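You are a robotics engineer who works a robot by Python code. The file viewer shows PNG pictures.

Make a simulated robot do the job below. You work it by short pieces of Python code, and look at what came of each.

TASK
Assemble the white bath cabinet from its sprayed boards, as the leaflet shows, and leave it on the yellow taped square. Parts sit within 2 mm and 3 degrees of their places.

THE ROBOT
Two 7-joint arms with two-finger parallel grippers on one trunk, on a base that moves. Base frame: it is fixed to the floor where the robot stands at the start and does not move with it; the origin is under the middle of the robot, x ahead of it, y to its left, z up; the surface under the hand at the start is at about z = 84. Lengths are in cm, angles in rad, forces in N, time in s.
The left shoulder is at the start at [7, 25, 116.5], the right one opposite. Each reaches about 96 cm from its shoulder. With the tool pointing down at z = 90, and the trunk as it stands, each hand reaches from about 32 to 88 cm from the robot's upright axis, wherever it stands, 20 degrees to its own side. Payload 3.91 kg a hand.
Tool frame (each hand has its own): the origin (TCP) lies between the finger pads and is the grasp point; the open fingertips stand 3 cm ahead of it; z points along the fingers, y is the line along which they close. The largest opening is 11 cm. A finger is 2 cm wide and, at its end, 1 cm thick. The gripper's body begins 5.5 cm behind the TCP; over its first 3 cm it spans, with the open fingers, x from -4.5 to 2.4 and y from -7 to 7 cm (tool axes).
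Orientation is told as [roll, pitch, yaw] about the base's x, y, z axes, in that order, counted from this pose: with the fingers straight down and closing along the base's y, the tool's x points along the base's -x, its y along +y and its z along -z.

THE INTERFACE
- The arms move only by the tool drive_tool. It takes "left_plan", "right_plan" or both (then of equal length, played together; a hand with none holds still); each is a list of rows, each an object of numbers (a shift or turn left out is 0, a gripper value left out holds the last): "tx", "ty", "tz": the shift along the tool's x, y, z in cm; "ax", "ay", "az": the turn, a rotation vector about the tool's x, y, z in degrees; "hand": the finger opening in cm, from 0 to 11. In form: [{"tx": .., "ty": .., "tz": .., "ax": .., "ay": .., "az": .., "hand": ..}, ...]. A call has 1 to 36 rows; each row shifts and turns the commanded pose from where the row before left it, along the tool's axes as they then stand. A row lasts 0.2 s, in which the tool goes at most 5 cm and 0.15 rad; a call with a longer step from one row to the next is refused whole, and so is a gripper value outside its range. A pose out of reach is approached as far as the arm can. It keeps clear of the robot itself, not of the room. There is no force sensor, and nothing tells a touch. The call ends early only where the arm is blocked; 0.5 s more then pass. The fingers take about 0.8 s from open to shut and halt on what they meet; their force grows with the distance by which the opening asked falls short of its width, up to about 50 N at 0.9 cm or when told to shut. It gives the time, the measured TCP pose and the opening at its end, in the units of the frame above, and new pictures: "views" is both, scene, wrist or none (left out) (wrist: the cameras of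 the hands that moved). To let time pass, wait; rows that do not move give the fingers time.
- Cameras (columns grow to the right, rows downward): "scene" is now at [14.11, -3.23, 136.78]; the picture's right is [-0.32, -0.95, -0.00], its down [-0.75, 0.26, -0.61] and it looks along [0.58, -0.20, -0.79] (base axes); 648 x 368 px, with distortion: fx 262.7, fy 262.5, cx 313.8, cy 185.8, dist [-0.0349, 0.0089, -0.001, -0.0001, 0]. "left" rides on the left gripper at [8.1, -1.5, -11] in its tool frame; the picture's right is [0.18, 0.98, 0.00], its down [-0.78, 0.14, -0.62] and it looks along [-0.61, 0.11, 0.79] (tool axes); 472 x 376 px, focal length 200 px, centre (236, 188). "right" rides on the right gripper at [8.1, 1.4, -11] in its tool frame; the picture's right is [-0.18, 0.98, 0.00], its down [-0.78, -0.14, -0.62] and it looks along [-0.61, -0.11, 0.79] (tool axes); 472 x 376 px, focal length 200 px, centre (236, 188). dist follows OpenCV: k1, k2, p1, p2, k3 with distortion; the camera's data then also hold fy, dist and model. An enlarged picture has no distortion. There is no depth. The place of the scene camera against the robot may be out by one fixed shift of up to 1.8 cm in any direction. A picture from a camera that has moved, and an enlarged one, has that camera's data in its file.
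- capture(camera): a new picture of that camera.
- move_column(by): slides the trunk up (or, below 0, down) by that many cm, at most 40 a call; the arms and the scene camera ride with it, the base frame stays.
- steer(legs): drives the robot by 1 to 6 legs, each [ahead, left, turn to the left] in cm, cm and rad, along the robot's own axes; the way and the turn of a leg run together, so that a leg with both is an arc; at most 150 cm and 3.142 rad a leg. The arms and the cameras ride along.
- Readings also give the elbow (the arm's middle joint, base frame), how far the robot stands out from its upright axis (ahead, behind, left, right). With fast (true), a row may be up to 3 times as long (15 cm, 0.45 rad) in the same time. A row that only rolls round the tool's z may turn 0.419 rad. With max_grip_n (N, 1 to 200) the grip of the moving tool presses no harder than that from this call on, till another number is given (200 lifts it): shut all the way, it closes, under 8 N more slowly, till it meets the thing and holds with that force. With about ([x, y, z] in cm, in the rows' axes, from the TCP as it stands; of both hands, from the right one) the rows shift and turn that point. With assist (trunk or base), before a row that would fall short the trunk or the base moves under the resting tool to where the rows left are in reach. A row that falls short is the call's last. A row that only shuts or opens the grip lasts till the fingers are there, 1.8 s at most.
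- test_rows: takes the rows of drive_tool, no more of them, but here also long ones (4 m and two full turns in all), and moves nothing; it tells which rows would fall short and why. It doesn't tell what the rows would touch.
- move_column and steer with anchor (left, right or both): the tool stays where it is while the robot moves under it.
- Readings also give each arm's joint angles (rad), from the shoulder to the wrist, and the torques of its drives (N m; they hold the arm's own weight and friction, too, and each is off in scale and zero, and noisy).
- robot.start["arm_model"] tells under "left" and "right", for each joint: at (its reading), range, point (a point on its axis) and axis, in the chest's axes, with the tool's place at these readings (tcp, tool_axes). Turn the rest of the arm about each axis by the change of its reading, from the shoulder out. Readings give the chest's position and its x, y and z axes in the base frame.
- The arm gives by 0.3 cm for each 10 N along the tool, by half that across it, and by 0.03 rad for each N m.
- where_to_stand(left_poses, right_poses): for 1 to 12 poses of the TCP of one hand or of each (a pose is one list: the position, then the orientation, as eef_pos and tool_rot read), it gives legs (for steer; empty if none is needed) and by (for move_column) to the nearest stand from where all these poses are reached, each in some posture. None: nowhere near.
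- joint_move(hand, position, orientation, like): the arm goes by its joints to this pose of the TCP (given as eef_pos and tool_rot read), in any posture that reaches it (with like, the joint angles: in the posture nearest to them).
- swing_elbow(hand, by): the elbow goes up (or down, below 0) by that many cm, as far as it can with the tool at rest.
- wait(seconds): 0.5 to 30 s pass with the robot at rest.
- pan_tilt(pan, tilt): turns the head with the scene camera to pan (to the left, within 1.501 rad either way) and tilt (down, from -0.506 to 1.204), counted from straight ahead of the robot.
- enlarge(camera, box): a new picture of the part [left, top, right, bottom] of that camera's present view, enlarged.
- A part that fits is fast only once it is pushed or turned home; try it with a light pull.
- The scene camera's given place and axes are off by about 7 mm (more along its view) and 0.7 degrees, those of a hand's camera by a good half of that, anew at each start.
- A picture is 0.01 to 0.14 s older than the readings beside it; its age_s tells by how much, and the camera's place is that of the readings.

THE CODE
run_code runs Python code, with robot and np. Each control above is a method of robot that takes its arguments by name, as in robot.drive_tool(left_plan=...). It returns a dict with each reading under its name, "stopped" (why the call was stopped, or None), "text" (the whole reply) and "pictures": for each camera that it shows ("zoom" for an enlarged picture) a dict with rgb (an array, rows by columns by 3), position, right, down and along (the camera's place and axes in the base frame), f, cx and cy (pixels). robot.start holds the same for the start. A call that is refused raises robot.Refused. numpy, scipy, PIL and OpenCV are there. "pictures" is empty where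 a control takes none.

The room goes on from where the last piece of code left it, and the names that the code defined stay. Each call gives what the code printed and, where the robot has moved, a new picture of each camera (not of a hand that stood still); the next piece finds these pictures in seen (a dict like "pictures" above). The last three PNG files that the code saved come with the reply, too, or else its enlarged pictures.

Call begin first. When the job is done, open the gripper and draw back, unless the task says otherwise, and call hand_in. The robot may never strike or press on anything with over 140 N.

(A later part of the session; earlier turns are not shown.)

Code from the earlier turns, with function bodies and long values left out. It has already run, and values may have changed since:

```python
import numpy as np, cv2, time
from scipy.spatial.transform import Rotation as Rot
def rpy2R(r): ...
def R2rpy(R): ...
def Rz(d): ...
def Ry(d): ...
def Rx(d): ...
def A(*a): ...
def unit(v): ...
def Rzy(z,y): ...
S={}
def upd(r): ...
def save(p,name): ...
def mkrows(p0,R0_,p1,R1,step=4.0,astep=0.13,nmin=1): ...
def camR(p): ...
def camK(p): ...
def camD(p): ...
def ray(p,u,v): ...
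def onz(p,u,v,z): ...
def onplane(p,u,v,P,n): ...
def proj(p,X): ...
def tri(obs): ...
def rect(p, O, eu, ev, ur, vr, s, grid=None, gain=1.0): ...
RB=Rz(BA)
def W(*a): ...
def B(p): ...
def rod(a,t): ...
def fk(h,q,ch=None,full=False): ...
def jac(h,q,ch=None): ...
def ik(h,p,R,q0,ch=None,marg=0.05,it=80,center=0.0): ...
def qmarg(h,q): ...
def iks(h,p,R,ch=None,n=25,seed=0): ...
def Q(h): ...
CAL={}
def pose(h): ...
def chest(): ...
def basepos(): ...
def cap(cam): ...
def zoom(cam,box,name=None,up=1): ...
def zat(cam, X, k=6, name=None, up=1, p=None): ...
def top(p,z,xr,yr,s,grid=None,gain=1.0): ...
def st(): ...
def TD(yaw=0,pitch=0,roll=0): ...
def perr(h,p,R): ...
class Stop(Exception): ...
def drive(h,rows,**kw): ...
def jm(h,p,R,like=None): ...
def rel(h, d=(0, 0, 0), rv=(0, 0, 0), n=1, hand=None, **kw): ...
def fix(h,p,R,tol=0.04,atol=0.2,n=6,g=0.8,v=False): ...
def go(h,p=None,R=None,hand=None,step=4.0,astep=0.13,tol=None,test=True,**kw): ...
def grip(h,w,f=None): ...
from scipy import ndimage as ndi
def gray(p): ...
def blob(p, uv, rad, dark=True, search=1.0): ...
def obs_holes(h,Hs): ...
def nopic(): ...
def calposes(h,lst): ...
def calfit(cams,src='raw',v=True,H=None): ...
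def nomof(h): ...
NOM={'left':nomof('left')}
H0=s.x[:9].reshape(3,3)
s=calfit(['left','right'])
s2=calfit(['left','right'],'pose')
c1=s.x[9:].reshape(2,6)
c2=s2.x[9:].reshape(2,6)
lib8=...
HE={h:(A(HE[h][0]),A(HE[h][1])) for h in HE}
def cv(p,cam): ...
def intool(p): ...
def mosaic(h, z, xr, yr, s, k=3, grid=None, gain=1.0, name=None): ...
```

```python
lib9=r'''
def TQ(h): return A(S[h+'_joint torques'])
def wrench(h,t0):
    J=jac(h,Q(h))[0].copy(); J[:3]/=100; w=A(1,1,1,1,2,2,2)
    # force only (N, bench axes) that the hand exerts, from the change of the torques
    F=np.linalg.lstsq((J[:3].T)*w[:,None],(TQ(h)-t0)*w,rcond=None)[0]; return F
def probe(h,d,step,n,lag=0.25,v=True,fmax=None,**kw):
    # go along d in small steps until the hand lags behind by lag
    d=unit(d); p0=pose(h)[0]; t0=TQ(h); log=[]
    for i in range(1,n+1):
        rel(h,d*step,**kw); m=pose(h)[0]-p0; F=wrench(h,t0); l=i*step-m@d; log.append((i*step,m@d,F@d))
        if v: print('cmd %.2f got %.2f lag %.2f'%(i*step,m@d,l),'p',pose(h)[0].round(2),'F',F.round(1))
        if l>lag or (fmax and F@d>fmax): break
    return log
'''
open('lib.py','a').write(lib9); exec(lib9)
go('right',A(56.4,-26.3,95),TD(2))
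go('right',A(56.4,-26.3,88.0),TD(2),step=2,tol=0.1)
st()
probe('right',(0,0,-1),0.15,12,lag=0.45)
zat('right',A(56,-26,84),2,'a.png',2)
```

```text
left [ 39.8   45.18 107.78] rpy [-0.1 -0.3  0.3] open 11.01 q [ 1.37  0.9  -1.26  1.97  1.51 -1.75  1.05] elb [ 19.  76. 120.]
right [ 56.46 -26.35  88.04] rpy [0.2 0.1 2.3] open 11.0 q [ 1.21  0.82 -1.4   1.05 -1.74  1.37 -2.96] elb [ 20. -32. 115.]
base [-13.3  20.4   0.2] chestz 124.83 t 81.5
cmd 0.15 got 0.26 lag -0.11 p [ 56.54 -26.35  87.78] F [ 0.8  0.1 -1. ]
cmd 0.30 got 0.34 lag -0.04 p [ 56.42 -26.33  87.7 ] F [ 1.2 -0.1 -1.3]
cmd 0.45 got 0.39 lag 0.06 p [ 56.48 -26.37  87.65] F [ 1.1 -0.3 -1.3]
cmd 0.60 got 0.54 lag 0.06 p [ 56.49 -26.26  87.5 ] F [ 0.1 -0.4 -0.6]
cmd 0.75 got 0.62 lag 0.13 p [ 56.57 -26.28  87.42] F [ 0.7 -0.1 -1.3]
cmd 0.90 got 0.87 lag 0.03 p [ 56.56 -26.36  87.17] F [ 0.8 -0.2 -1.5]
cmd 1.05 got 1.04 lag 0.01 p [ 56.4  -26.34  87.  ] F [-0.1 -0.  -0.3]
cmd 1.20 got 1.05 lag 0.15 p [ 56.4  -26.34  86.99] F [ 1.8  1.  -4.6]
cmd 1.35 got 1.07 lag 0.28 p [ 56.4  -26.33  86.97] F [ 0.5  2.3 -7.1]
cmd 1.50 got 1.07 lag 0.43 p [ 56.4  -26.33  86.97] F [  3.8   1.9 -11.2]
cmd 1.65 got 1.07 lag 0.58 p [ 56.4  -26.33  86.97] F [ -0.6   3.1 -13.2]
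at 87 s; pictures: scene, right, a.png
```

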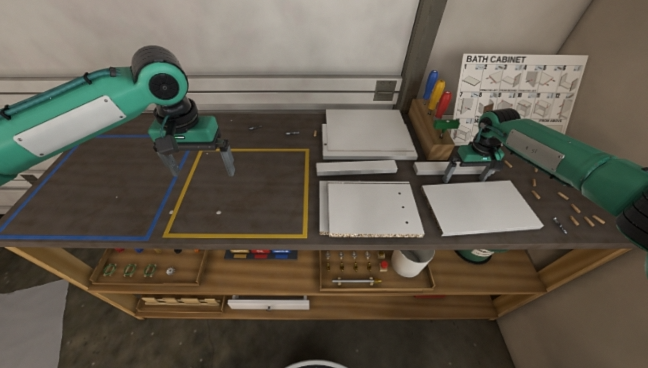

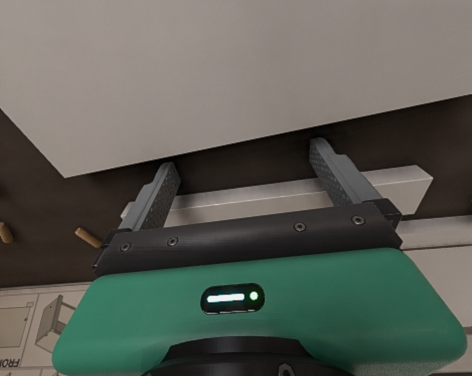

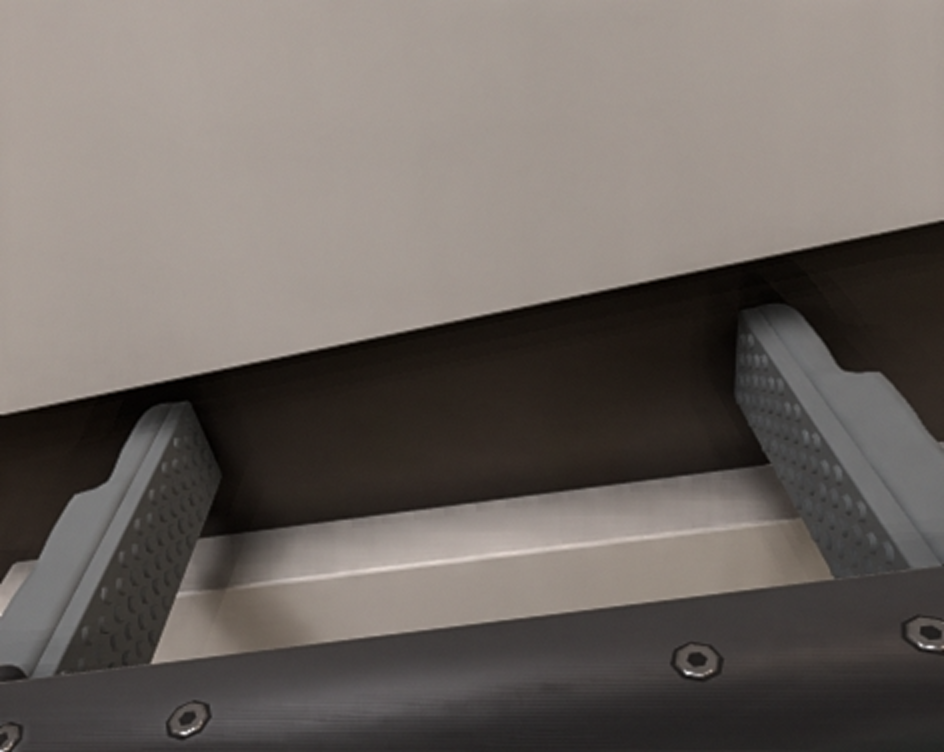

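```python
rel('right',(0,0,0.95)); print(pose('right')[0])
t0=TQ('right')
p=pose('right')[0]
go('right',A(50,-26.3,87.4),TD(0),step=0.8); print(wrench('right',t0))
go('right',A(45.9,-26.3,87.4),TD(0),step=0.8); print(wrench('right',t0))
st()
go('right',A(47,-26.3,87.6),TD(0)); go('right',A(47,-26.3,98),TD(0)); go('right',A(36,-27,108),TD(0))
im=mosaic('right',85.6,(24,50),(-46,-8),24,grid=2,name='a.png',k=2.5)
def CH(x,y,z,hd=0): return A(x,y,z),Rz(hd)
for b in [(-30,0,112),(-30,-8,112),(-35,-8,120),(-25,-8,125)]:
  for ys in (1,-1):
    R=Rzy((1,0,0),(0,0,ys)); print(b,'cam toward',R[:,0].round(),[(q.round(2).tolist(),round(qmarg('left',q),2)) for q in iks('left',A(30.3,-26,84.8),R,CH(*b),n=12)[:3]])
```

```text
[ 56.39690984 -26.23679402  87.25      ]
[ 0.16815175 -0.49643043 -3.17750419]
[-1.71877209 -1.40585825 -6.15693452]
left [ 39.69  45.22 107.74] rpy [-0.1 -0.2  0.3] open 11.01 q [ 1.37  0.9  -1.26  1.97  1.51 -1.75  1.05] elb [ 19.  76. 120.]
right [ 46.01 -26.41  87.2 ] rpy [-0.2 -0.2 -0.1] open 11.0 q [ 1.12  1.08 -1.4   1.49 -1.77  1.32 -2.72] elb [ 12. -39. 116.]
base [-13.3  20.4   0.2] chestz 124.72 t 91.8
(-30, 0, 112) cam toward [0. 1. 0.] [([0.72, -0.35, -1.34, 1.11, -0.94, -1.33, -0.05], 0.05), ([1.03, -0.34, -1.73, 1.11, 2.66, 1.53, -2.95], 0.05)]
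(-30, 0, 112) cam toward [ 0. -1.  0.] [([1.1, -0.35, -1.83, 1.11, -0.37, -1.57, -2.89], 0.05), ([0.71, -0.35, -1.32, 1.11, 2.19, 1.32, -0.06], 0.05)]
(-30, -8, 112) cam toward [0. 1. 0.] [([0.46, -0.23, -1.05, 1.39, -1.16, -1.13, -0.26], 0.17)]
(-30, -8, 112) cam toward [ 0. -1.  0.] [([1.24, -0.18, -1.97, 1.39, -0.23, -1.68, -2.76], 0.22), ([0.47, -0.22, -1.06, 1.39, 1.99, 1.14, -0.26], 0.18)]
(-35, -8, 120) cam toward [0. 1. 0.] [([0.45, -0.3, -0.93, 1.06, -1.38, -0.95, -0.0], 0.1), ([0.8, -0.18, -1.5, 1.06, 2.32, 1.29, -2.95], 0.05)]
(-35, -8, 120) cam toward [ 0. -1.  0.] [([1.03, -0.2, -1.88, 1.06, -0.45, -1.44, -2.74], 0.2), ([0.52, -0.26, -1.05, 1.06, 1.89, 1.03, 0.03], 0.14), ([0.8, -0.17, -1.51, 1.06, -0.81, -1.29, -2.95], 0.06)]
(-25, -8, 125) cam toward [0. 1. 0.] []
(-25, -8, 125) cam toward [ 0. -1.  0.] [([0.84, -0.17, -1.87, 1.19, -0.64, -1.59, -2.79], 0.21), ([0.29, -0.23, -1.07, 1.19, 1.69, 1.08, 0.05], 0.17)]
at 96 s; pictures: scene, right, a.png
```

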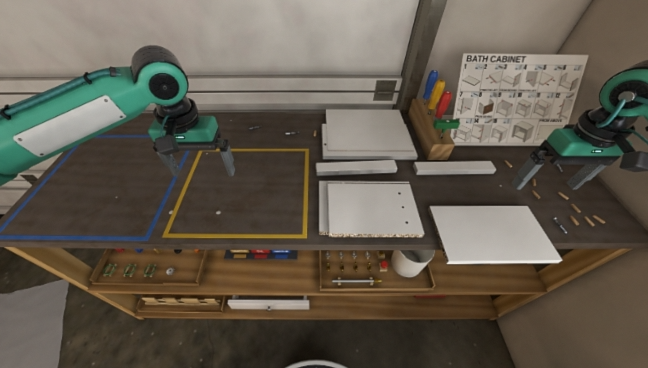

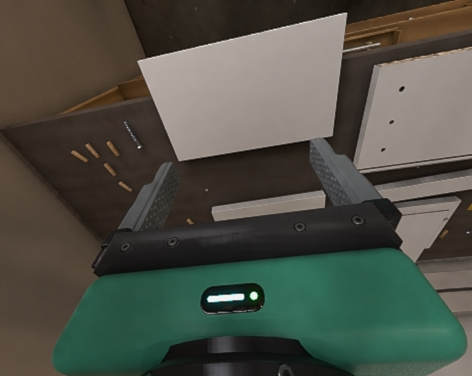

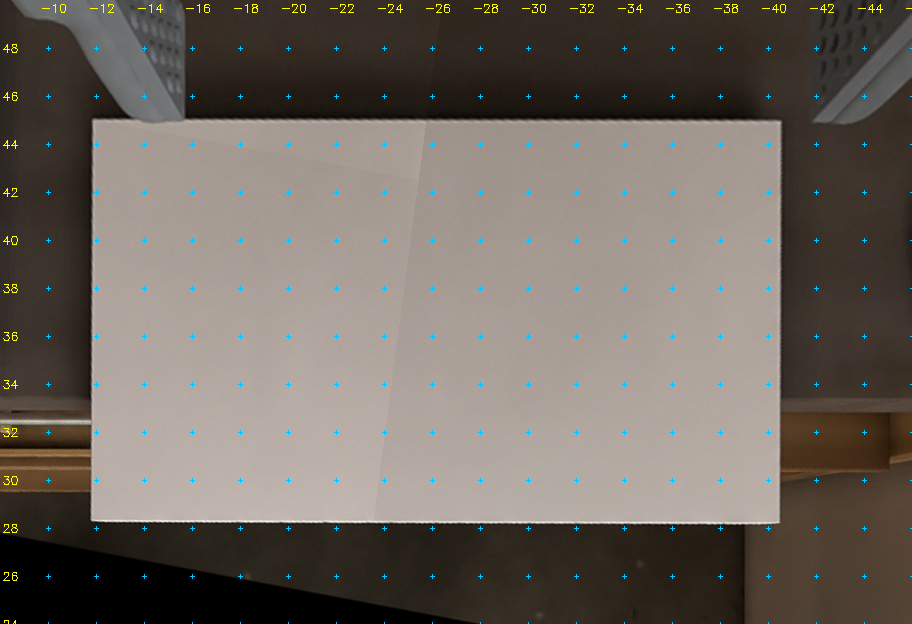

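```python
lib10=r'''
def base_to(x,y,hd=None,**kw):
    b=basepos(); hd=b[2] if hd is None else hd; d=Rz(b[2]).T@A(x-b[0],y-b[1],0); legs=[]
    if np.linalg.norm(d)>0.3: legs.append([float(d[0]),float(d[1]),0.0])
    if abs(hd-b[2])>0.5: legs.append([0.0,0.0,float(np.radians(hd-b[2]))])
    if not legs: return
    r=upd(robot.steer(legs=legs,**kw))
    if r['stopped']: print('STOPPED',r['stopped']); raise Stop(r['stopped'])
def col_to(z,**kw):
    r=upd(robot.move_column(by=float(z-S['chest position'][2]),**kw))
    if r['stopped']: print('STOPPED',r['stopped']); raise Stop(r['stopped'])
def look(X):
    b=basepos(); c=A(b[0],b[1],S['chest position'][2]+22); d=A(X)-c
    pan=np.arctan2(d[1],d[0])-np.radians(b[2]); tilt=np.arctan2(-d[2],np.hypot(d[0],d[1])-14)
    upd(robot.pan_tilt(pan=float(np.clip(pan,-1.5,1.5)),tilt=float(np.clip(tilt,-0.5,1.2))))
'''
open('lib.py','a').write(lib10); exec(lib10)
go('right',A(56,-2,118),TD(0)); 
base_to(-33,-9,0); col_to(118); st()
RG=Rzy((1,0,0),(0,0,1)); print(RG)
q,e=ik('left',A(17,-15,98),RG,[0.46,-0.23,-1.05,1.39,-1.16,-1.13,-0.26],center=0.3); print(q.round(2),e)
for P in [A(21,-25,85),A(30.2,-25,84.8)]:
    q2,e=ik('left',P,RG,q,center=0.3); print(q2.round(2),e)
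look(A(35,-20,84))
```

```text
STOPPED stopped in leg 1: the robot was blocked (the scanner: something stands in the base's way); the commanded pose is now the measured one
Traceback (most recent call last):
  File "code20", line 19, in <module>
    base_to(-33,-9,0); col_to(118); st()
    ~~~~~~~^^^^^^^^^^
Stop: stopped in leg 1: the robot was blocked (the scanner: something stands in the base's way); the commanded pose is now the measured one
at 105 s; pictures: scene, right, left
```

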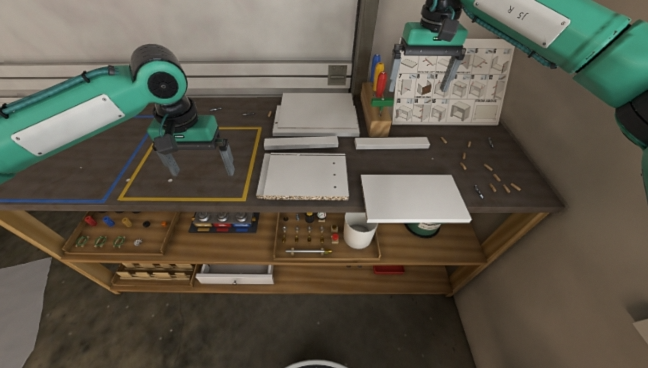

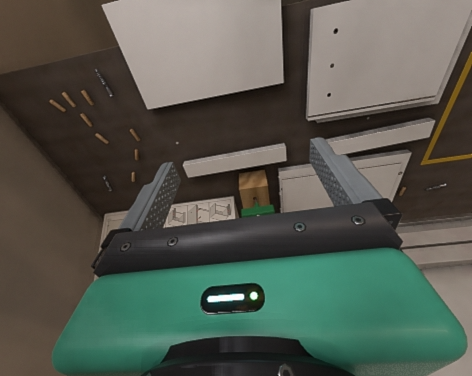

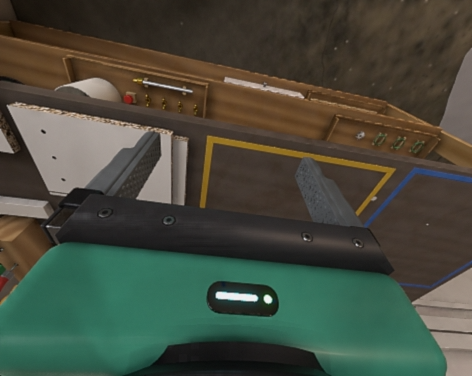

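```python
st(); print(S['stands out'])
r=upd(robot.pan_tilt(pan=-1.5,tilt=0.75)); a=r['pictures']['scene']
r=upd(robot.pan_tilt(pan=1.5,tilt=0.75)); b=r['pictures']['scene']
save(np.vstack([a['rgb'],b['rgb']]),'a.png')
```

```text
left [ 27.5   26.73 107.79] rpy [-0.1 -0.2  0.3] open 11.01 q [ 1.37  0.9  -1.26  1.97  1.51 -1.75  1.05] elb [  7.  57. 120.]
right [ 43.9  -20.49 118.01] rpy [ 0.1  0.  -0. ] open 11.0 q [ 1.68  0.58 -1.4   1.31 -1.54  1.81 -2.4 ] elb [ 16. -43. 129.]
base [-25.9   2.1   0.4] chestz 124.52 t 105.0
[75.2, 29.0, 63.1, 53.3]
at 110 s; pictures: scene, a.png
```

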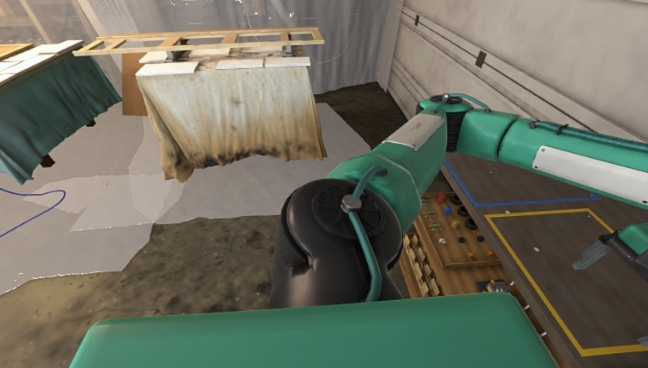

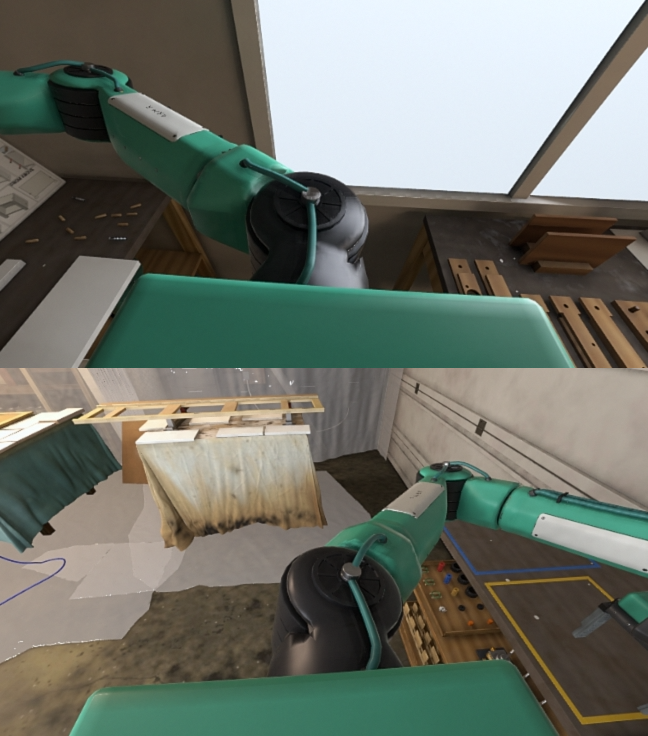

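```python
a_=cv(a,'scene')
for uv in [(425,217),(445,290),(640,232),(172,178)]: print(uv,onz(a_,*uv,84).round(1))
RG=Rzy((1,0,0),(0,0,1))
for b in [(-22,-8,112,0),(-22,-15,112,0),(-22,-15,105,0),(-22,-20,118,10),(-22,-22,120,20),(-22,-5,112,-15),(-22,0,112,-25)]:
    print(b,[[(q.round(2).tolist(),round(qmarg('left',q),2)) for q in iks('left',P,RG,CH(*b),n=10)[:1]] for P in (A(30.3,-25,84.8),A(23,-25,84.8))])
RG2=Rzy((1,0,0),(0,0,-1))
for b in [(-22,0,112,0),(-22,0,120,0),(-22,5,112,0)]:
  for R in (RG,RG2):
    print('R',b,[[(q.round(2).tolist(),round(qmarg('right',q),2)) for q in iks('right',P,R,CH(*b),n=10)[:1]] for P in (A(30.3,-26,84.8),A(23,-26,84.8))])
look(A(35,-20,84))
```

```text
(425, 217) [-50.5 -63.5  84. ]
(445, 290) [-50.  -39.8  84. ]
(640, 232) [-115.1  -62.1   84. ]
(172, 178) [ 36.7 -75.1  84. ]
(-22, -8, 112, 0) [[([0.25, -0.21, -1.06, 1.59, -1.29, -1.14, -0.36], 0.19)], [([0.16, -0.18, -1.18, 1.7, -1.35, -1.24, -0.38], 0.22)]]
(-22, -15, 112, 0) [[([0.13, -0.13, -0.93, 1.77, -1.28, -1.0, -0.45], 0.28)], [([0.04, -0.07, -1.07, 1.88, -1.36, -1.12, -0.45], 0.33)]]
(-22, -15, 105, 0) [[([0.3, -0.1, -1.03, 1.88, -1.1, -1.21, -0.58], 0.31)], [([0.13, -0.11, -1.1, 2.0, -1.24, -1.23, -0.63], 0.29)]]
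(-22, -20, 118, 10) [[([0.15, -0.06, -1.03, 1.65, -1.29, -0.9, -0.28], 0.34)], []]
(-22, -22, 120, 20) [[], []]
(-22, -5, 112, -15) [[([0.2, -0.16, -0.89, 1.67, -1.37, -1.21, -0.38], 0.24)], []]
(-22, 0, 112, -25) [[([0.3, -0.09, -0.89, 1.65, -1.32, -1.39, -0.34], 0.31)], [([0.18, -0.14, -0.97, 1.71, -1.45, -1.44, -0.37], 0.26)]]
R (-22, 0, 112, 0) [[([-0.11, 0.68, -0.45, 2.21, 2.3, 0.73, -0.24], 0.3)], [([-0.37, 0.64, -0.35, 2.35, 2.17, 0.68, -0.23], 0.16)]]
R (-22, 0, 112, 0) [[([-0.26, 0.0, 0.03, 2.21, 0.09, -0.38, -1.64], 0.3)], [([-0.48, -0.04, 0.06, 2.35, 0.23, -0.31, -1.79], 0.16)]]
R (-22, 0, 120, 0) [[([-0.26, 0.41, -0.27, 2.02, 2.05, 0.42, -0.19], 0.49)], [([-0.49, 0.27, -0.14, 2.15, 1.9, 0.26, -0.17], 0.37)]]
R (-22, 0, 120, 0) [[([-0.31, 0.14, -0.07, 2.02, -0.62, -0.18, -0.85], 0.49)], [([-0.51, -0.0, 0.04, 2.15, 0.43, -0.08, -1.99], 0.37)]]
R (-22, 5, 112, 0) [[([-0.16, 0.83, -0.39, 2.2, 2.29, 0.7, -0.08], 0.32)], [([-0.46, 0.76, -0.22, 2.33, 2.16, 0.63, -0.07], 0.18)]]
R (-22, 5, 112, 0) [[([-0.26, 0.09, 0.14, 2.2, 0.3, -0.38, -1.73], 0.32)], [([-0.42, -0.15, 0.29, 2.33, -2.32, 0.45, 0.79], 0.18)]]
at 112 s; pictures: scene
```

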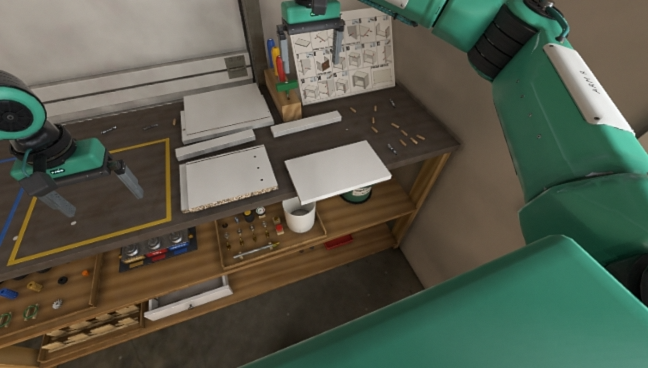

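```python
base_to(-17.5,2); base_to(-17.5,-10,0); st()
q,e=ik('left',A(29,-4,103),RG,[0.25,-0.1,-1.06,1.7,-1.29,-1.14,-0.36],center=0.3); print(q.round(2),e)
jm('left',A(29,-4,103),RG,q); st()
look(A(35,-15,84))
```

```text
left [ 35.89  14.58 107.71] rpy [ 0.  -0.3  0.1] open 11.01 q [ 1.37  0.9  -1.26  1.97  1.51 -1.75  1.05] elb [ 15.  45. 120.]
right [ 52.05 -32.44 117.98] rpy [-0.1  0.1 -0. ] open 11.0 q [ 1.68  0.58 -1.4   1.31 -1.54  1.81 -2.4 ] elb [ 24. -55. 129.]
base [-17.4 -10.   -0.2] chestz 124.49 t 115.7
[ 0.05  0.26 -0.9   2.29 -1.04 -1.12 -0.61] 2.274911484215392e-07
left [ 28.93  -4.04 102.85] rpy [ 90.    0.1 -89.7] open 11.01 q [ 0.89  0.49 -1.7   2.3  -0.77 -1.83 -0.08] elb [ 18.  32. 102.]
right [ 52.17 -32.52 118.04] rpy [-0.1  0.  -0.1] open 11.0 q [ 1.68  0.58 -1.41  1.31 -1.54  1.81 -2.4 ] elb [ 24. -55. 129.]
base [-17.4 -10.   -0.1] chestz 124.57 t 120.0
at 121 s; pictures: scene, right, left
```

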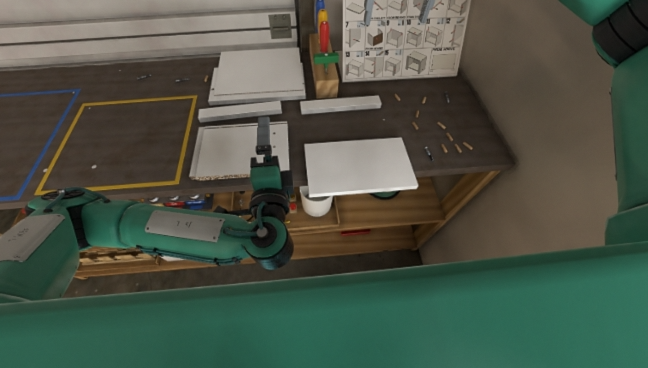

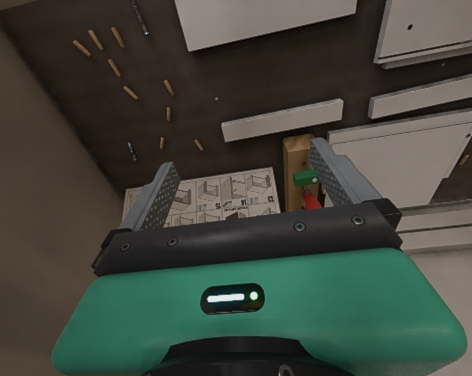

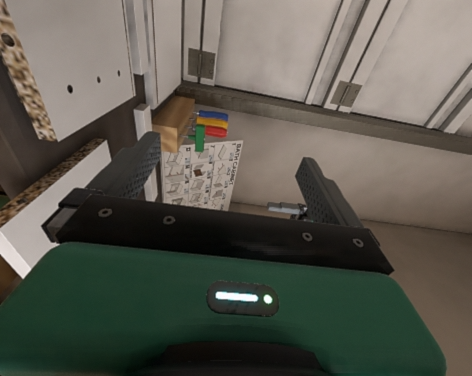

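```python
col_to(115)
go('left',A(28.5,-5,84.8),RG,hand=7,tol=0.1); st()
p=cap('left')
zat('left',A(36.6,-11.8,84.8),2,'a.png',2)
pr=zat('left',A(33.7,-20,84),2.5)
print(robot.test_rows(left_plan=mkrows(*pose('left'),A(30,-26.1,84.8),RG))['text'])
```

```text
left [28.49 -4.93 84.78] rpy [ 90.    0.1 -90. ] open 7.0 q [ 0.73  0.48 -1.73  2.12 -0.92 -1.72  0.03] elb [14. 32. 87.]
right [ 52.12 -32.48 108.41] rpy [-0.1  0.  -0.1] open 11.0 q [ 1.68  0.58 -1.41  1.31 -1.54  1.8  -2.4 ] elb [ 24. -55. 119.]
base [-17.4 -10.   -0.1] chestz 115.03 t 127.1
every row is in reach
at 127 s; pictures: scene, right, left, a.png
```

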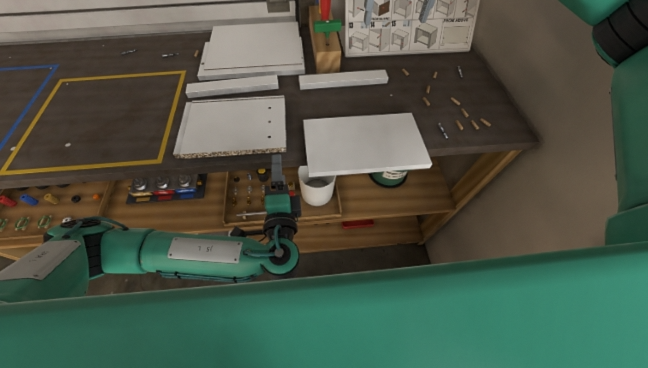

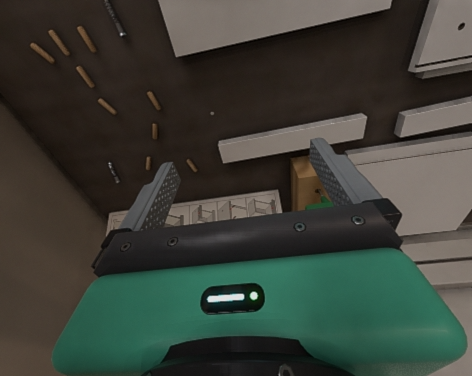

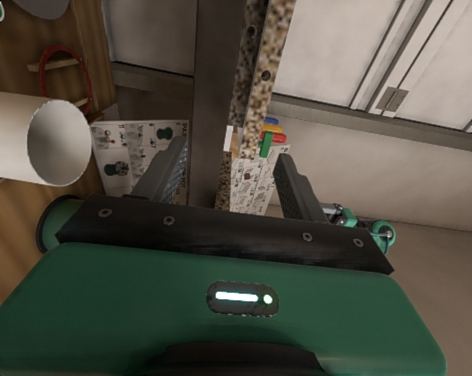

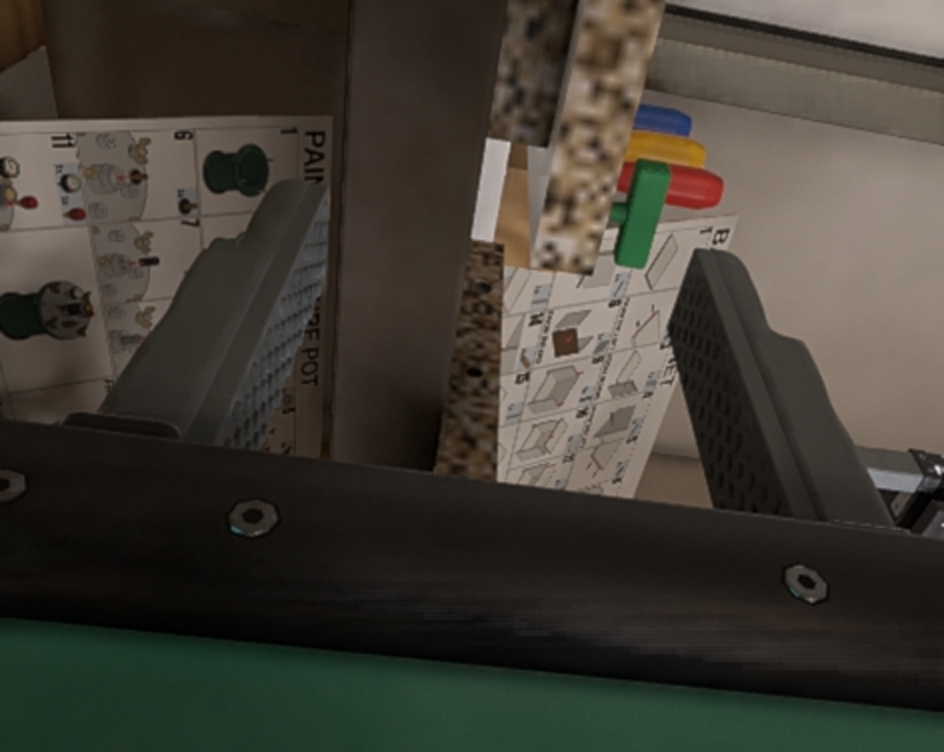

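```python
go('left',A(29.3,-26.15,84.8),RG,step=2.5); print(fix('left',A(30.3,-26.15,84.82),RG,tol=0.08))
print(grip('left',0)); st()
go('left',A(30.3,-26.15,90),RG,step=1.5); st()
go('right',A(44,-30,108),TD(0))
im=mosaic('right',pose('left')[0][2]+0.8,(24,50),(-46,-8),20,grid=2,name='a.png',k=2.5)
```

```text
(array([ 0.04488112, -0.04806652,  0.07      ]), array([ 0.28646351, -0.01204341, -0.14955929]))
1.55
left [ 30.34 -26.18  84.88] rpy [ 89.9   0.3 -90.1] open 1.55 q [ 0.68 -0.06 -1.62  1.64 -0.9  -1.69 -0.07] elb [15. 11. 84.]
right [ 52.05 -32.55 108.34] rpy [ 0.1  0.  -0.1] open 11.0 q [ 1.68  0.58 -1.41  1.31 -1.54  1.8  -2.4 ] elb [ 24. -55. 119.]
base [-17.4 -10.   -0.1] chestz 115.06 t 133.5
left [ 30.34 -26.04  90.05] rpy [ 90.   -0.2 -90.2] open 1.55 q [ 0.72 -0.07 -1.58  1.74 -0.87 -1.73 -0.18] elb [16. 10. 85.]
right [ 52.07 -32.55 108.32] rpy [ 0.1  0.  -0.1] open 11.0 q [ 1.68  0.58 -1.41  1.31 -1.54  1.8  -2.4 ] elb [ 24. -55. 119.]
base [-17.4 -10.   -0.1] chestz 115.03 t 134.8
at 137 s; pictures: scene, right, left, a.png
```

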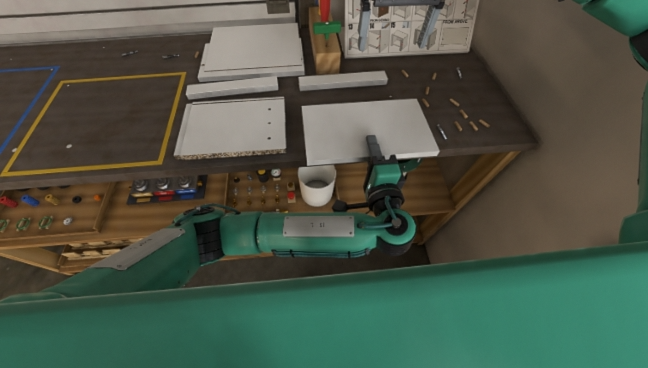

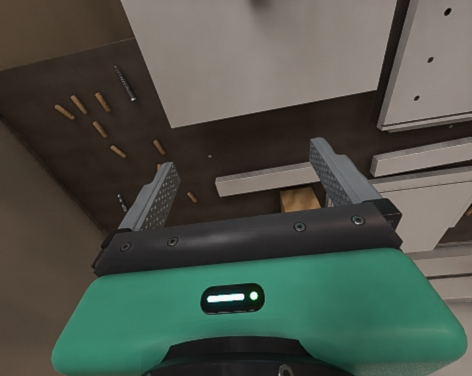

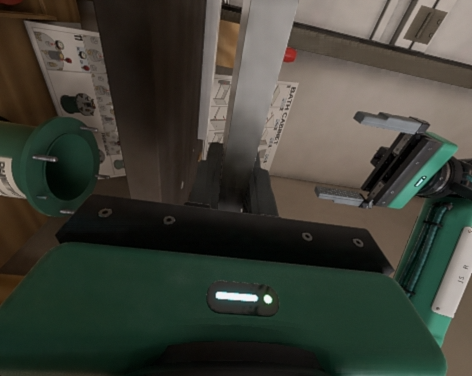

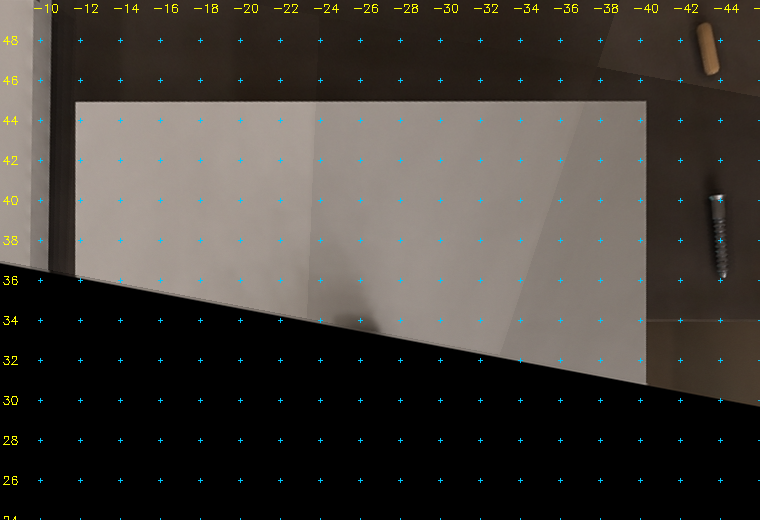

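```python
go('right',A(56,-38,112),TD(0))
col_to(132); st()
base_to(-15,6); st()
def RH(psi,up=1):   # level tool pointing along psi; camera up (1) or down (-1)
    z=A(np.cos(np.radians(psi)),np.sin(np.radians(psi)),0); x=A(0,0,up); return np.column_stack([x,np.cross(z,x),z])
import inspect
open('lib.py','a').write('''
def RH(psi,up=1):   # level tool pointing along psi; camera up (1) or down (-1)
    z=A(np.cos(np.radians(psi)),np.sin(np.radians(psi)),0); x=A(0,0,up); return np.column_stack([x,np.cross(z,x),z])
''')
ch=CH(-3,5,132,-20)
for up in (1,-1):
    print(up,[(q.round(2).tolist(),round(qmarg('left',q),2),fk('left',q,ch,True)[2][3].round()) for q in iks('left',A(47.3,-14.3,98.4),RH(-65,up),ch,n=10)[:3]])
print([(q.round(2).tolist(),round(qmarg('right',q),2),fk('right',q,ch,True)[2][3].round()) for q in iks('right',A(47.6,-21,114.3),RH(25,-1),ch,n=14)[:4]])
```

```text
left [ 30.32 -26.1  106.4 ] rpy [ 90.   -0.1 -90.2] open 1.55 q [ 0.71 -0.06 -1.58  1.74 -0.87 -1.73 -0.17] elb [ 16.  10. 102.]
right [ 56.14 -38.36 128.5 ] rpy [ 0.2  0.  -0.1] open 11.0 q [ 1.75  0.57 -1.46  1.09 -1.53  1.82 -2.61] elb [ 24. -54. 138.]
base [-17.4 -10.   -0.1] chestz 132.09 t 140.3
left [ 32.66 -10.34 106.54] rpy [ 90.   -0.1 -90.1] open 1.55 q [ 0.72 -0.06 -1.58  1.74 -0.87 -1.73 -0.17] elb [ 18.  26. 102.]
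right [ 58.37 -22.34 128.71] rpy [0.2 0.  0. ] open 11.0 q [ 1.75  0.57 -1.46  1.09 -1.53  1.82 -2.6 ] elb [ 26. -39. 139.]
base [-15.4   5.6   0.1] chestz 132.07 t 142.4
1 [([0.29, 0.48, -0.93, 1.86, -0.66, -0.18, -1.98], 0.66, array([28., 38., 98.])), ([0.36, 0.52, -1.03, 1.86, 2.26, 0.24, 1.45], 0.6, array([31., 39., 99.])), ([-0.05, 0.05, -0.39, 1.86, -2.04, 0.45, -1.02], 0.45, array([12., 28., 92.]))]
-1 [([0.56, 0.59, -1.29, 1.86, 2.06, 0.41, -1.34], 0.66, array([ 37.,  40., 103.])), ([-0.07, -0.01, -0.33, 1.86, -2.03, 0.52, 2.05], 0.39, array([11., 26., 92.]))]
[([1.2, 0.9, -1.67, 2.13, 2.39, 0.54, -1.18], 0.38, array([  8., -57., 122.])), ([0.48, 0.72, -0.8, 2.13, 0.21, -0.35, 0.64], 0.38, array([  1., -50., 105.])), ([1.6, 0.8, -2.15, 2.13, -0.88, -0.76, 2.3], 0.38, array([ 13., -56., 132.])), ([0.11, -0.05, -0.09, 2.13, -2.24, 0.95, 2.45], 0.35, array([  2., -21.,  93.]))]
at 142 s; pictures: scene, right, left
```

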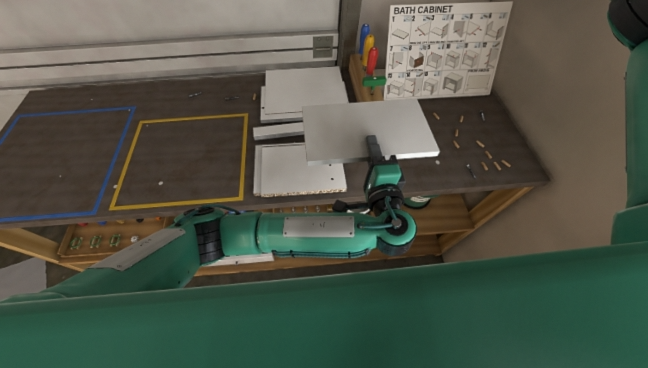

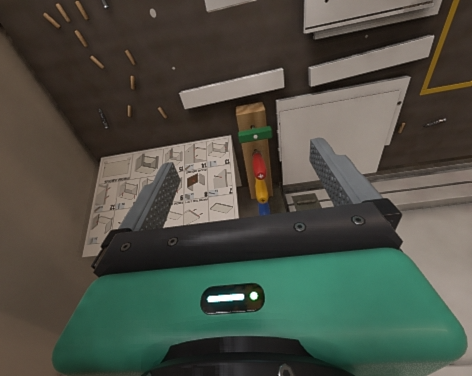

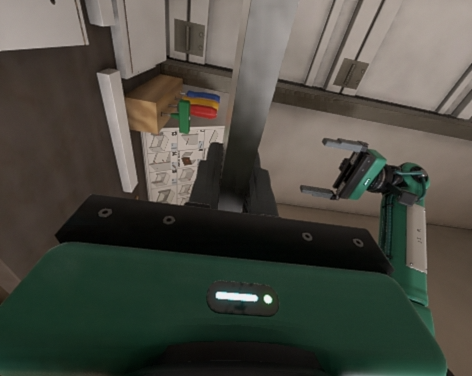

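```python
go('right',A(55,-38,128),TD(-20))
go('left',A(34,-8,107),RH(0,1),astep=0.12)
go('left',A(38,0,107),RH(-35,1),astep=0.12)
r=upd(robot.swing_elbow(hand='left',by=8)); st()
base_to(-4,6,-20); st()
dirv=Rz(-55)@A(1,0,0); CB=A(48,-21,0)
go('left',CB-6.3*dirv+A(0,0,101),RH(-55,1)); st()
look(A(48,-25,95))
```

```text
left [3.8020e+01 4.0000e-02 1.0679e+02] rpy [-52.1  89.8  92.9] open 1.55 q [ 1.25  0.42 -1.98  2.03 -0.67 -1.17 -1.23] elb [ 27.  45. 120.]
right [ 54.86 -38.03 127.9 ] rpy [  0.    0.1 -20. ] open 11.0 q [ 1.75  0.83 -1.46  1.14 -1.56  1.84 -2.47] elb [ 20. -47. 137.]
base [-15.4   5.5  -0. ] chestz 132.21 t 150.5
left [ 44.36 -17.43 107.02] rpy [-75.7  89.8  49.5] open 1.55 q [ 1.25  0.42 -1.97  2.03 -0.67 -1.17 -1.23] elb [ 49.  30. 120.]
right [ 47.18 -59.03 127.91] rpy [  0.1   0.2 -40. ] open 11.0 q [ 1.75  0.83 -1.46  1.14 -1.56  1.84 -2.47] elb [ 11. -55. 137.]
base [ -3.6   6.5 -20.2] chestz 132.07 t 153.4
left [ 44.39 -15.77 100.89] rpy [-70.9  89.8  54.3] open 1.55 q [ 1.16  0.43 -2.03  1.95 -0.82 -1.16 -1.14] elb [ 48.  30. 117.]
right [ 47.3  -58.88 127.94] rpy [ -0.1   0.2 -40. ] open 11.0 q [ 1.75  0.83 -1.46  1.14 -1.56  1.84 -2.48] elb [ 11. -55. 137.]
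base [ -3.6   6.5 -20.1] chestz 132.05 t 154.3
at 155 s; pictures: scene, right, left
```

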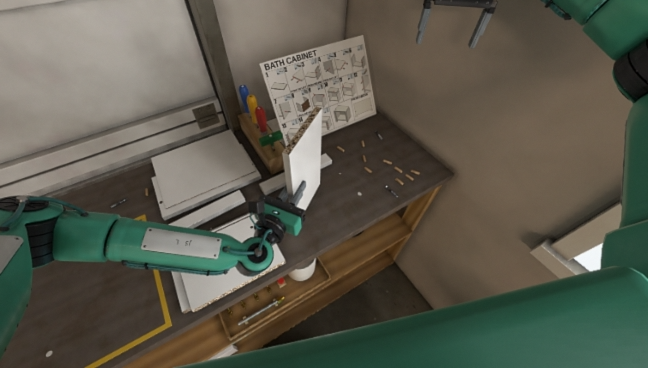

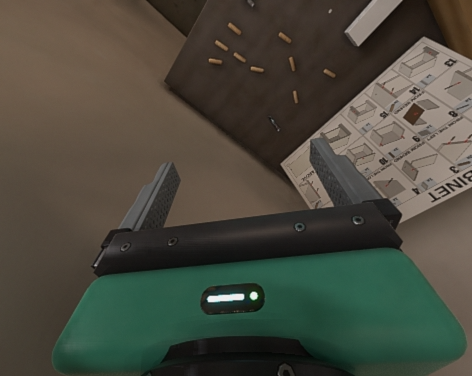

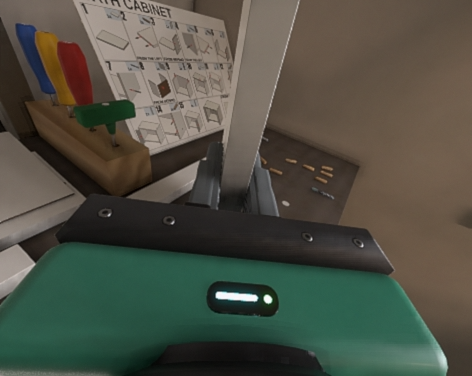

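```python
go('right',A(50,-42,128),TD(-20))
go('left',CB-6.3*dirv+A(0,0,99.0),RH(-55,1),tol=0.08)
probe('left',(0,0,-1),0.15,8,lag=0.25)
nrm=Rz(35)@A(1,0,0)
go('right',CB+6*nrm+A(0,0,124),TD(20)); st()
ztop=pose('left')[0][2]+14.35
p=cap('right')
def strip(h,O,eu,ev,ur,vr,s,k=3,gain=1.0):
    # sharp view of a plane patch, from enlarged tiles
    p=cap(h); im=rect(p,O,eu,ev,ur,vr,s,None,gain); H,Wd=p['rgb'].shape[:2]
    c=proj(p,[A(O)+u*A(eu)+v*A(ev) for u in np.linspace(*ur,6) for v in np.linspace(*vr,6)]); u0,v0=np.maximum(np.nanmin(c,0)-2,0); u1,v1=np.minimum(np.nanmax(c,0)+2,[Wd,H]); w,hh=Wd/k,H/k
    for u in np.arange(u0,u1,w*0.9):
        for v in np.arange(v0,v1,hh*0.9):
            u_=min(u,Wd-w);v_=min(v,H-hh)
            if not((c[:,0]>u_-w/3)&(c[:,0]<u_+w*1.3)&(c[:,1]>v_-hh/3)&(c[:,1]<v_+hh*1.3)).any(): continue
            q=zoom(h,[u_,v_,u_+w,v_+hh]); t=rect(q,O,eu,ev,ur,vr,s,None,gain)
            m=dict(q); m['rgb']=np.full_like(q['rgb'],255); m=ndi.binary_erosion(rect(m,O,eu,ev,ur,vr,s)[...,0]>250,iterations=2,border_value=1); im[m]=t[m]
    return im
im=strip('right',CB+A(0,0,ztop),dirv,-nrm,(-10,10),(-2,2),60,gain=1.5); save(im,'a.png'); print(ztop)
```

```text
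cmd 0.15 got 0.07 lag 0.08 p [ 44.42 -15.69  98.84] F [-1.2 -0.8  0.6]
cmd 0.30 got 0.29 lag 0.01 p [ 44.47 -15.65  98.62] F [-0.  -4.5 -1.6]
cmd 0.45 got 0.47 lag -0.02 p [ 44.41 -15.73  98.44] F [-0.7 -2.9 -1.2]
cmd 0.60 got 0.55 lag 0.05 p [ 44.36 -15.72  98.36] F [-0.2 -0.9 -0.3]
cmd 0.75 got 0.59 lag 0.16 p [ 44.49 -15.84  98.32] F [ 0.9 -3.5 -5.1]
cmd 0.90 got 0.60 lag 0.30 p [ 44.52 -15.84  98.31] F [-0.  -2.3 -8.7]
left [ 44.47 -15.79  98.3 ] rpy [ 111.3   89.8 -123.9] open 1.55 q [ 1.11  0.42 -2.03  1.87 -0.88 -1.14 -1.09] elb [ 47.  30. 115.]
right [ 53.   -17.2  123.74] rpy [-0.1  0.2 20. ] open 11.0 q [ 1.66  0.32 -1.42  1.49 -1.5   1.76 -2.66] elb [ 26. -43. 136.]
base [ -3.6   6.5 -20.1] chestz 132.3 t 167.1
112.64999999999998
at 167 s; pictures: scene, right, left, a.png
```

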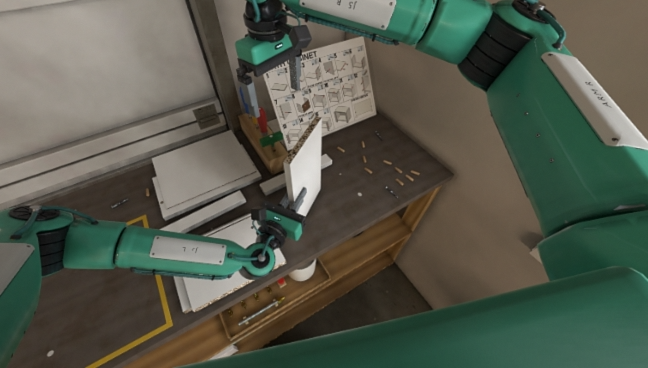

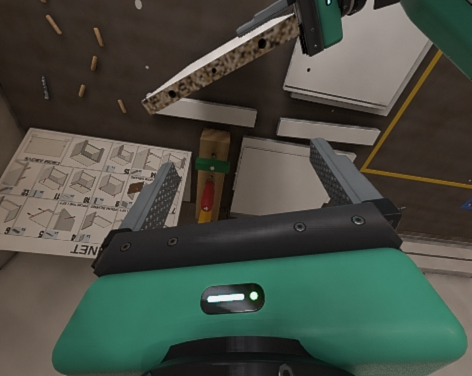

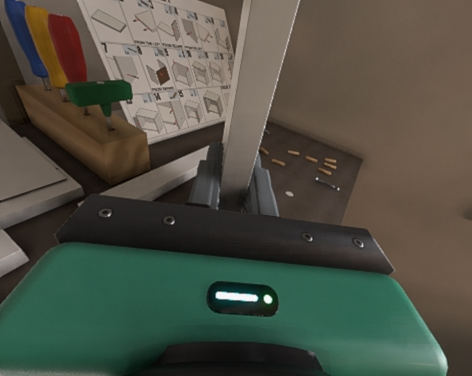

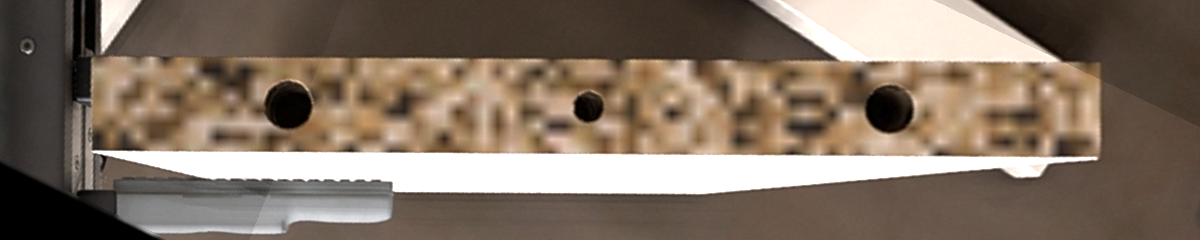

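```python
src=inspect.getsource(strip) if False else r'''
def strip(h,O,eu,ev,ur,vr,s,k=3,gain=1.0):
    # sharp view of a plane patch, from enlarged tiles
    p=cap(h); im=rect(p,O,eu,ev,ur,vr,s,None,gain); H,Wd=p['rgb'].shape[:2]
    c=proj(p,[A(O)+u*A(eu)+v*A(ev) for u in np.linspace(*ur,6) for v in np.linspace(*vr,6)]); u0,v0=np.maximum(np.nanmin(c,0)-2,0); u1,v1=np.minimum(np.nanmax(c,0)+2,[Wd,H]); w,hh=Wd/k,H/k
    for u in np.arange(u0,u1,w*0.9):
        for v in np.arange(v0,v1,hh*0.9):
            u_=min(u,Wd-w);v_=min(v,H-hh)
            if not((c[:,0]>u_-w/3)&(c[:,0]<u_+w*1.3)&(c[:,1]>v_-hh/3)&(c[:,1]<v_+hh*1.3)).any(): continue
            q=zoom(h,[u_,v_,u_+w,v_+hh]); t=rect(q,O,eu,ev,ur,vr,s,None,gain)
            m=dict(q); m['rgb']=np.full_like(q['rgb'],255); m=ndi.binary_erosion(rect(m,O,eu,ev,ur,vr,s)[...,0]>250,iterations=2,border_value=1); im[m]=t[m]
    return im
def finddowels(im,xr,yr,s):
    f=cv2.GaussianBlur(im.astype(np.float32),(0,0),s/40); sc=f[...,0]-f[...,2]; out=[]
    bg=np.median(sc[im.sum(2)>0]); th=bg+0.35*(np.percentile(sc,99.8)-bg)
    m=ndi.binary_opening(ndi.binary_fill_holes(sc>th),iterations=max(1,int(s/20))); L,n=ndi.label(m)
    for i in range(1,n+1):
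        r,c=np.nonzero(L==i); a=len(r)/s/s
        if not 1.2<a<4.5: continue
        P=np.c_[xr[1]-r/s,yr[1]-c/s]; c0=P.mean(0); w,v=np.linalg.eigh(np.cov(P.T)); d=v[:,1]*np.sign(v[0,1])
        t=(P-c0)@d; c0=c0+d*(t.max()+t.min())/2
        out.append((c0.round(2),round(float(np.degrees(np.arctan2(d[1],d[0]))),1),round(float(np.ptp(t)),2),round(a,2)))
    return out
'''
open('lib.py','a').write(src); exec(src)
go('right',A(52,-42,124),TD(0)); go('right',A(50,-51,106),TD(0)); st()
xr,yr=(34,68),(-66,-40)
im=mosaic('right',84.4,xr,yr,24,grid=2,name='a.png',gain=1.3)
for d in finddowels(im,xr,yr,24): print(d)
```

```text
left [ 44.45 -15.85  98.3 ] rpy [ 130.1   89.9 -105.2] open 1.55 q [ 1.1   0.42 -2.04  1.87 -0.88 -1.14 -1.09] elb [ 47.  30. 115.]
right [ 50.   -51.   106.09] rpy [ 0.2 -0.1 -0.1] open 11.0 q [ 1.42  0.79 -1.51  1.3  -1.66  1.49 -2.97] elb [ 13. -55. 128.]
base [ -3.6   6.5 -20.1] chestz 132.57 t 170.7
(array([ 63.65, -44.53]), 15.8, 3.22, 2.01)
(array([ 61.54, -53.26]), -29.7, 3.13, 2.04)
(array([ 55.3 , -48.97]), -25.1, 3.06, 2.07)
(array([ 50.3 , -46.74]), 11.5, 3.13, 2.3)
(array([ 49.72, -55.05]), 29.4, 3.08, 2.47)
(array([ 44.99, -55.84]), 9.8, 3.08, 2.43)
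(array([ 41.03, -60.08]), 32.2, 3.08, 2.44)
(array([ 40.78, -52.58]), 7.2, 3.05, 2.38)
(array([ 40.38, -56.75]), 10.6, 3.05, 2.39)
at 171 s; pictures: scene, right, left, a.png
```

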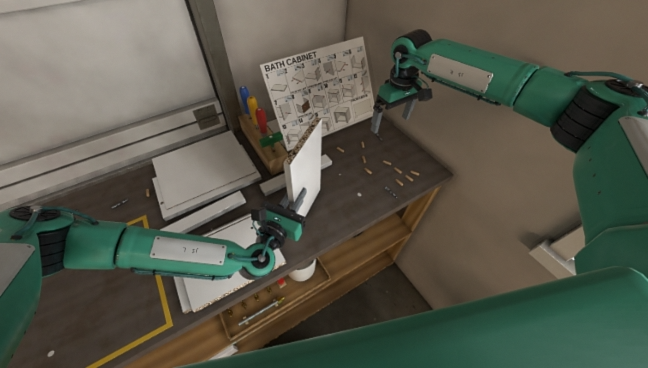

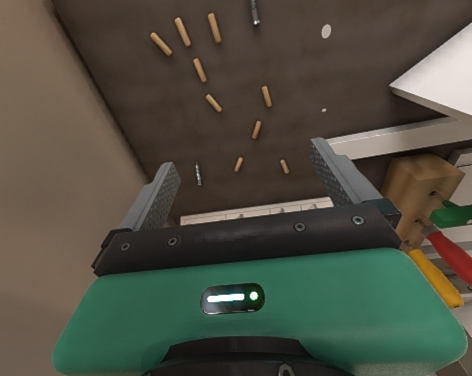

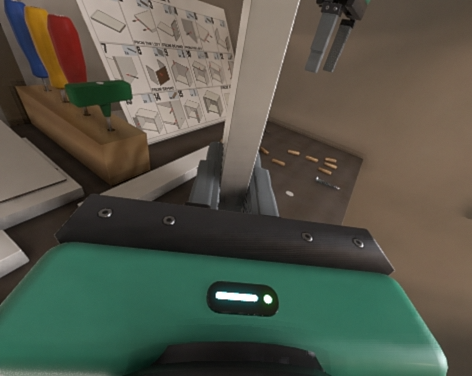

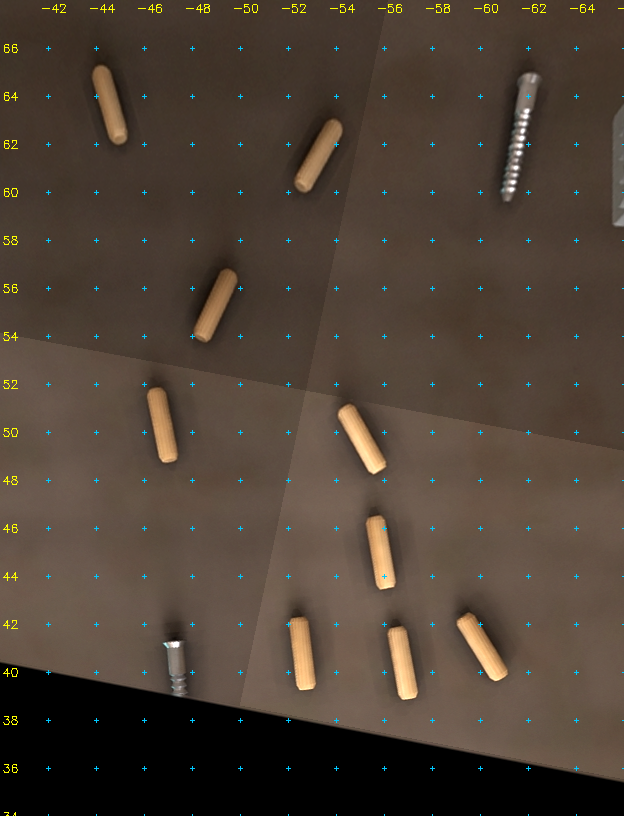

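```python
go('right',A(46,-44,120),TD(0))
q=Q('right'); q[4]+=np.pi; q[5]*=-1; q[6]+=np.pi; print(q)
jm('right',A(46,-44,120),TD(0),q); st()
lib11=r'''
def seedowel(h,c,z=84.4,name=None):
    p=zat(h,A(c[0],c[1],z),3); xr,yr=(c[0]-2.5,c[0]+2.5),(c[1]-2.5,c[1]+2.5); im=top(p,z,xr,yr,60)
    if name: save(im,name)
    f=cv2.GaussianBlur(im.astype(np.float32),(0,0),1.0); sc=f[...,0]-f[...,2]; bg=np.median(sc[im.sum(2)>0]); th=bg+0.35*(np.percentile(sc,97)-bg)
    m=ndi.binary_opening(ndi.binary_fill_holes(sc>th),iterations=3); L,n=ndi.label(m); best=None
    for i in range(1,n+1):
        r,cc=np.nonzero(L==i); a=len(r)/3600
        if not 1.2<a<4.5: continue
        P=np.c_[xr[1]-r/60,yr[1]-cc/60]; c0=P.mean(0); w,v=np.linalg.eigh(np.cov(P.T)); d=v[:,1]*np.sign(v[0,1]); t=(P-c0)@d; c0=c0+d*(t.max()+t.min())/2
        o=(np.linalg.norm(c0-A(c)[:2]),c0,float(np.degrees(np.arctan2(d[1],d[0]))),float(np.ptp(t)),a)
        if best is None or o[0]<best[0]: best=o
    return best[1:]
'''
open('lib.py','a').write(lib11); exec(lib11)
c,ang=A(50.3,-46.74),11.5
R=TD(ang); go('right',A(c[0],c[1],91)-1.6*R[:,0],R,hand=2.6); st()
print(seedowel('right',c,name='a.png'))
```

```text
[ 1.592       0.836      -1.426       1.571       1.58159265 -1.735
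  0.39459265]
left [ 44.49 -15.9   98.29] rpy [ 23.   90.  147.7] open 1.55 q [ 1.1   0.41 -2.04  1.85 -0.89 -1.14 -1.08] elb [ 47.  30. 115.]
right [ 45.93 -44.05 119.89] rpy [ 0.2  0.  -0.2] open 11.0 q [ 1.55  0.84 -1.38  1.58  1.56 -1.74  0.39] elb [ 11. -56. 133.]
base [ -3.6   6.5 -20.1] chestz 133.14 t 177.5
left [ 44.48 -15.89  98.29] rpy [161.9  89.8 -73.4] open 1.55 q [ 1.11  0.42 -2.04  1.88 -0.88 -1.14 -1.09] elb [ 47.  30. 115.]
right [ 52.07 -46.29  91.03] rpy [-0.1 -0.2 11.8] open 2.54 q [ 1.2   0.63 -1.5   1.15  1.35 -1.31 -0.01] elb [ 16. -51. 120.]
base [ -3.6   6.5 -20.1] chestz 132.17 t 179.4
(array([ 50.32918149, -46.6527952 ]), 11.428481373727331, 3.190094865989681, 2.401111111111111)
at 179 s; pictures: scene, right, left, a.png
```

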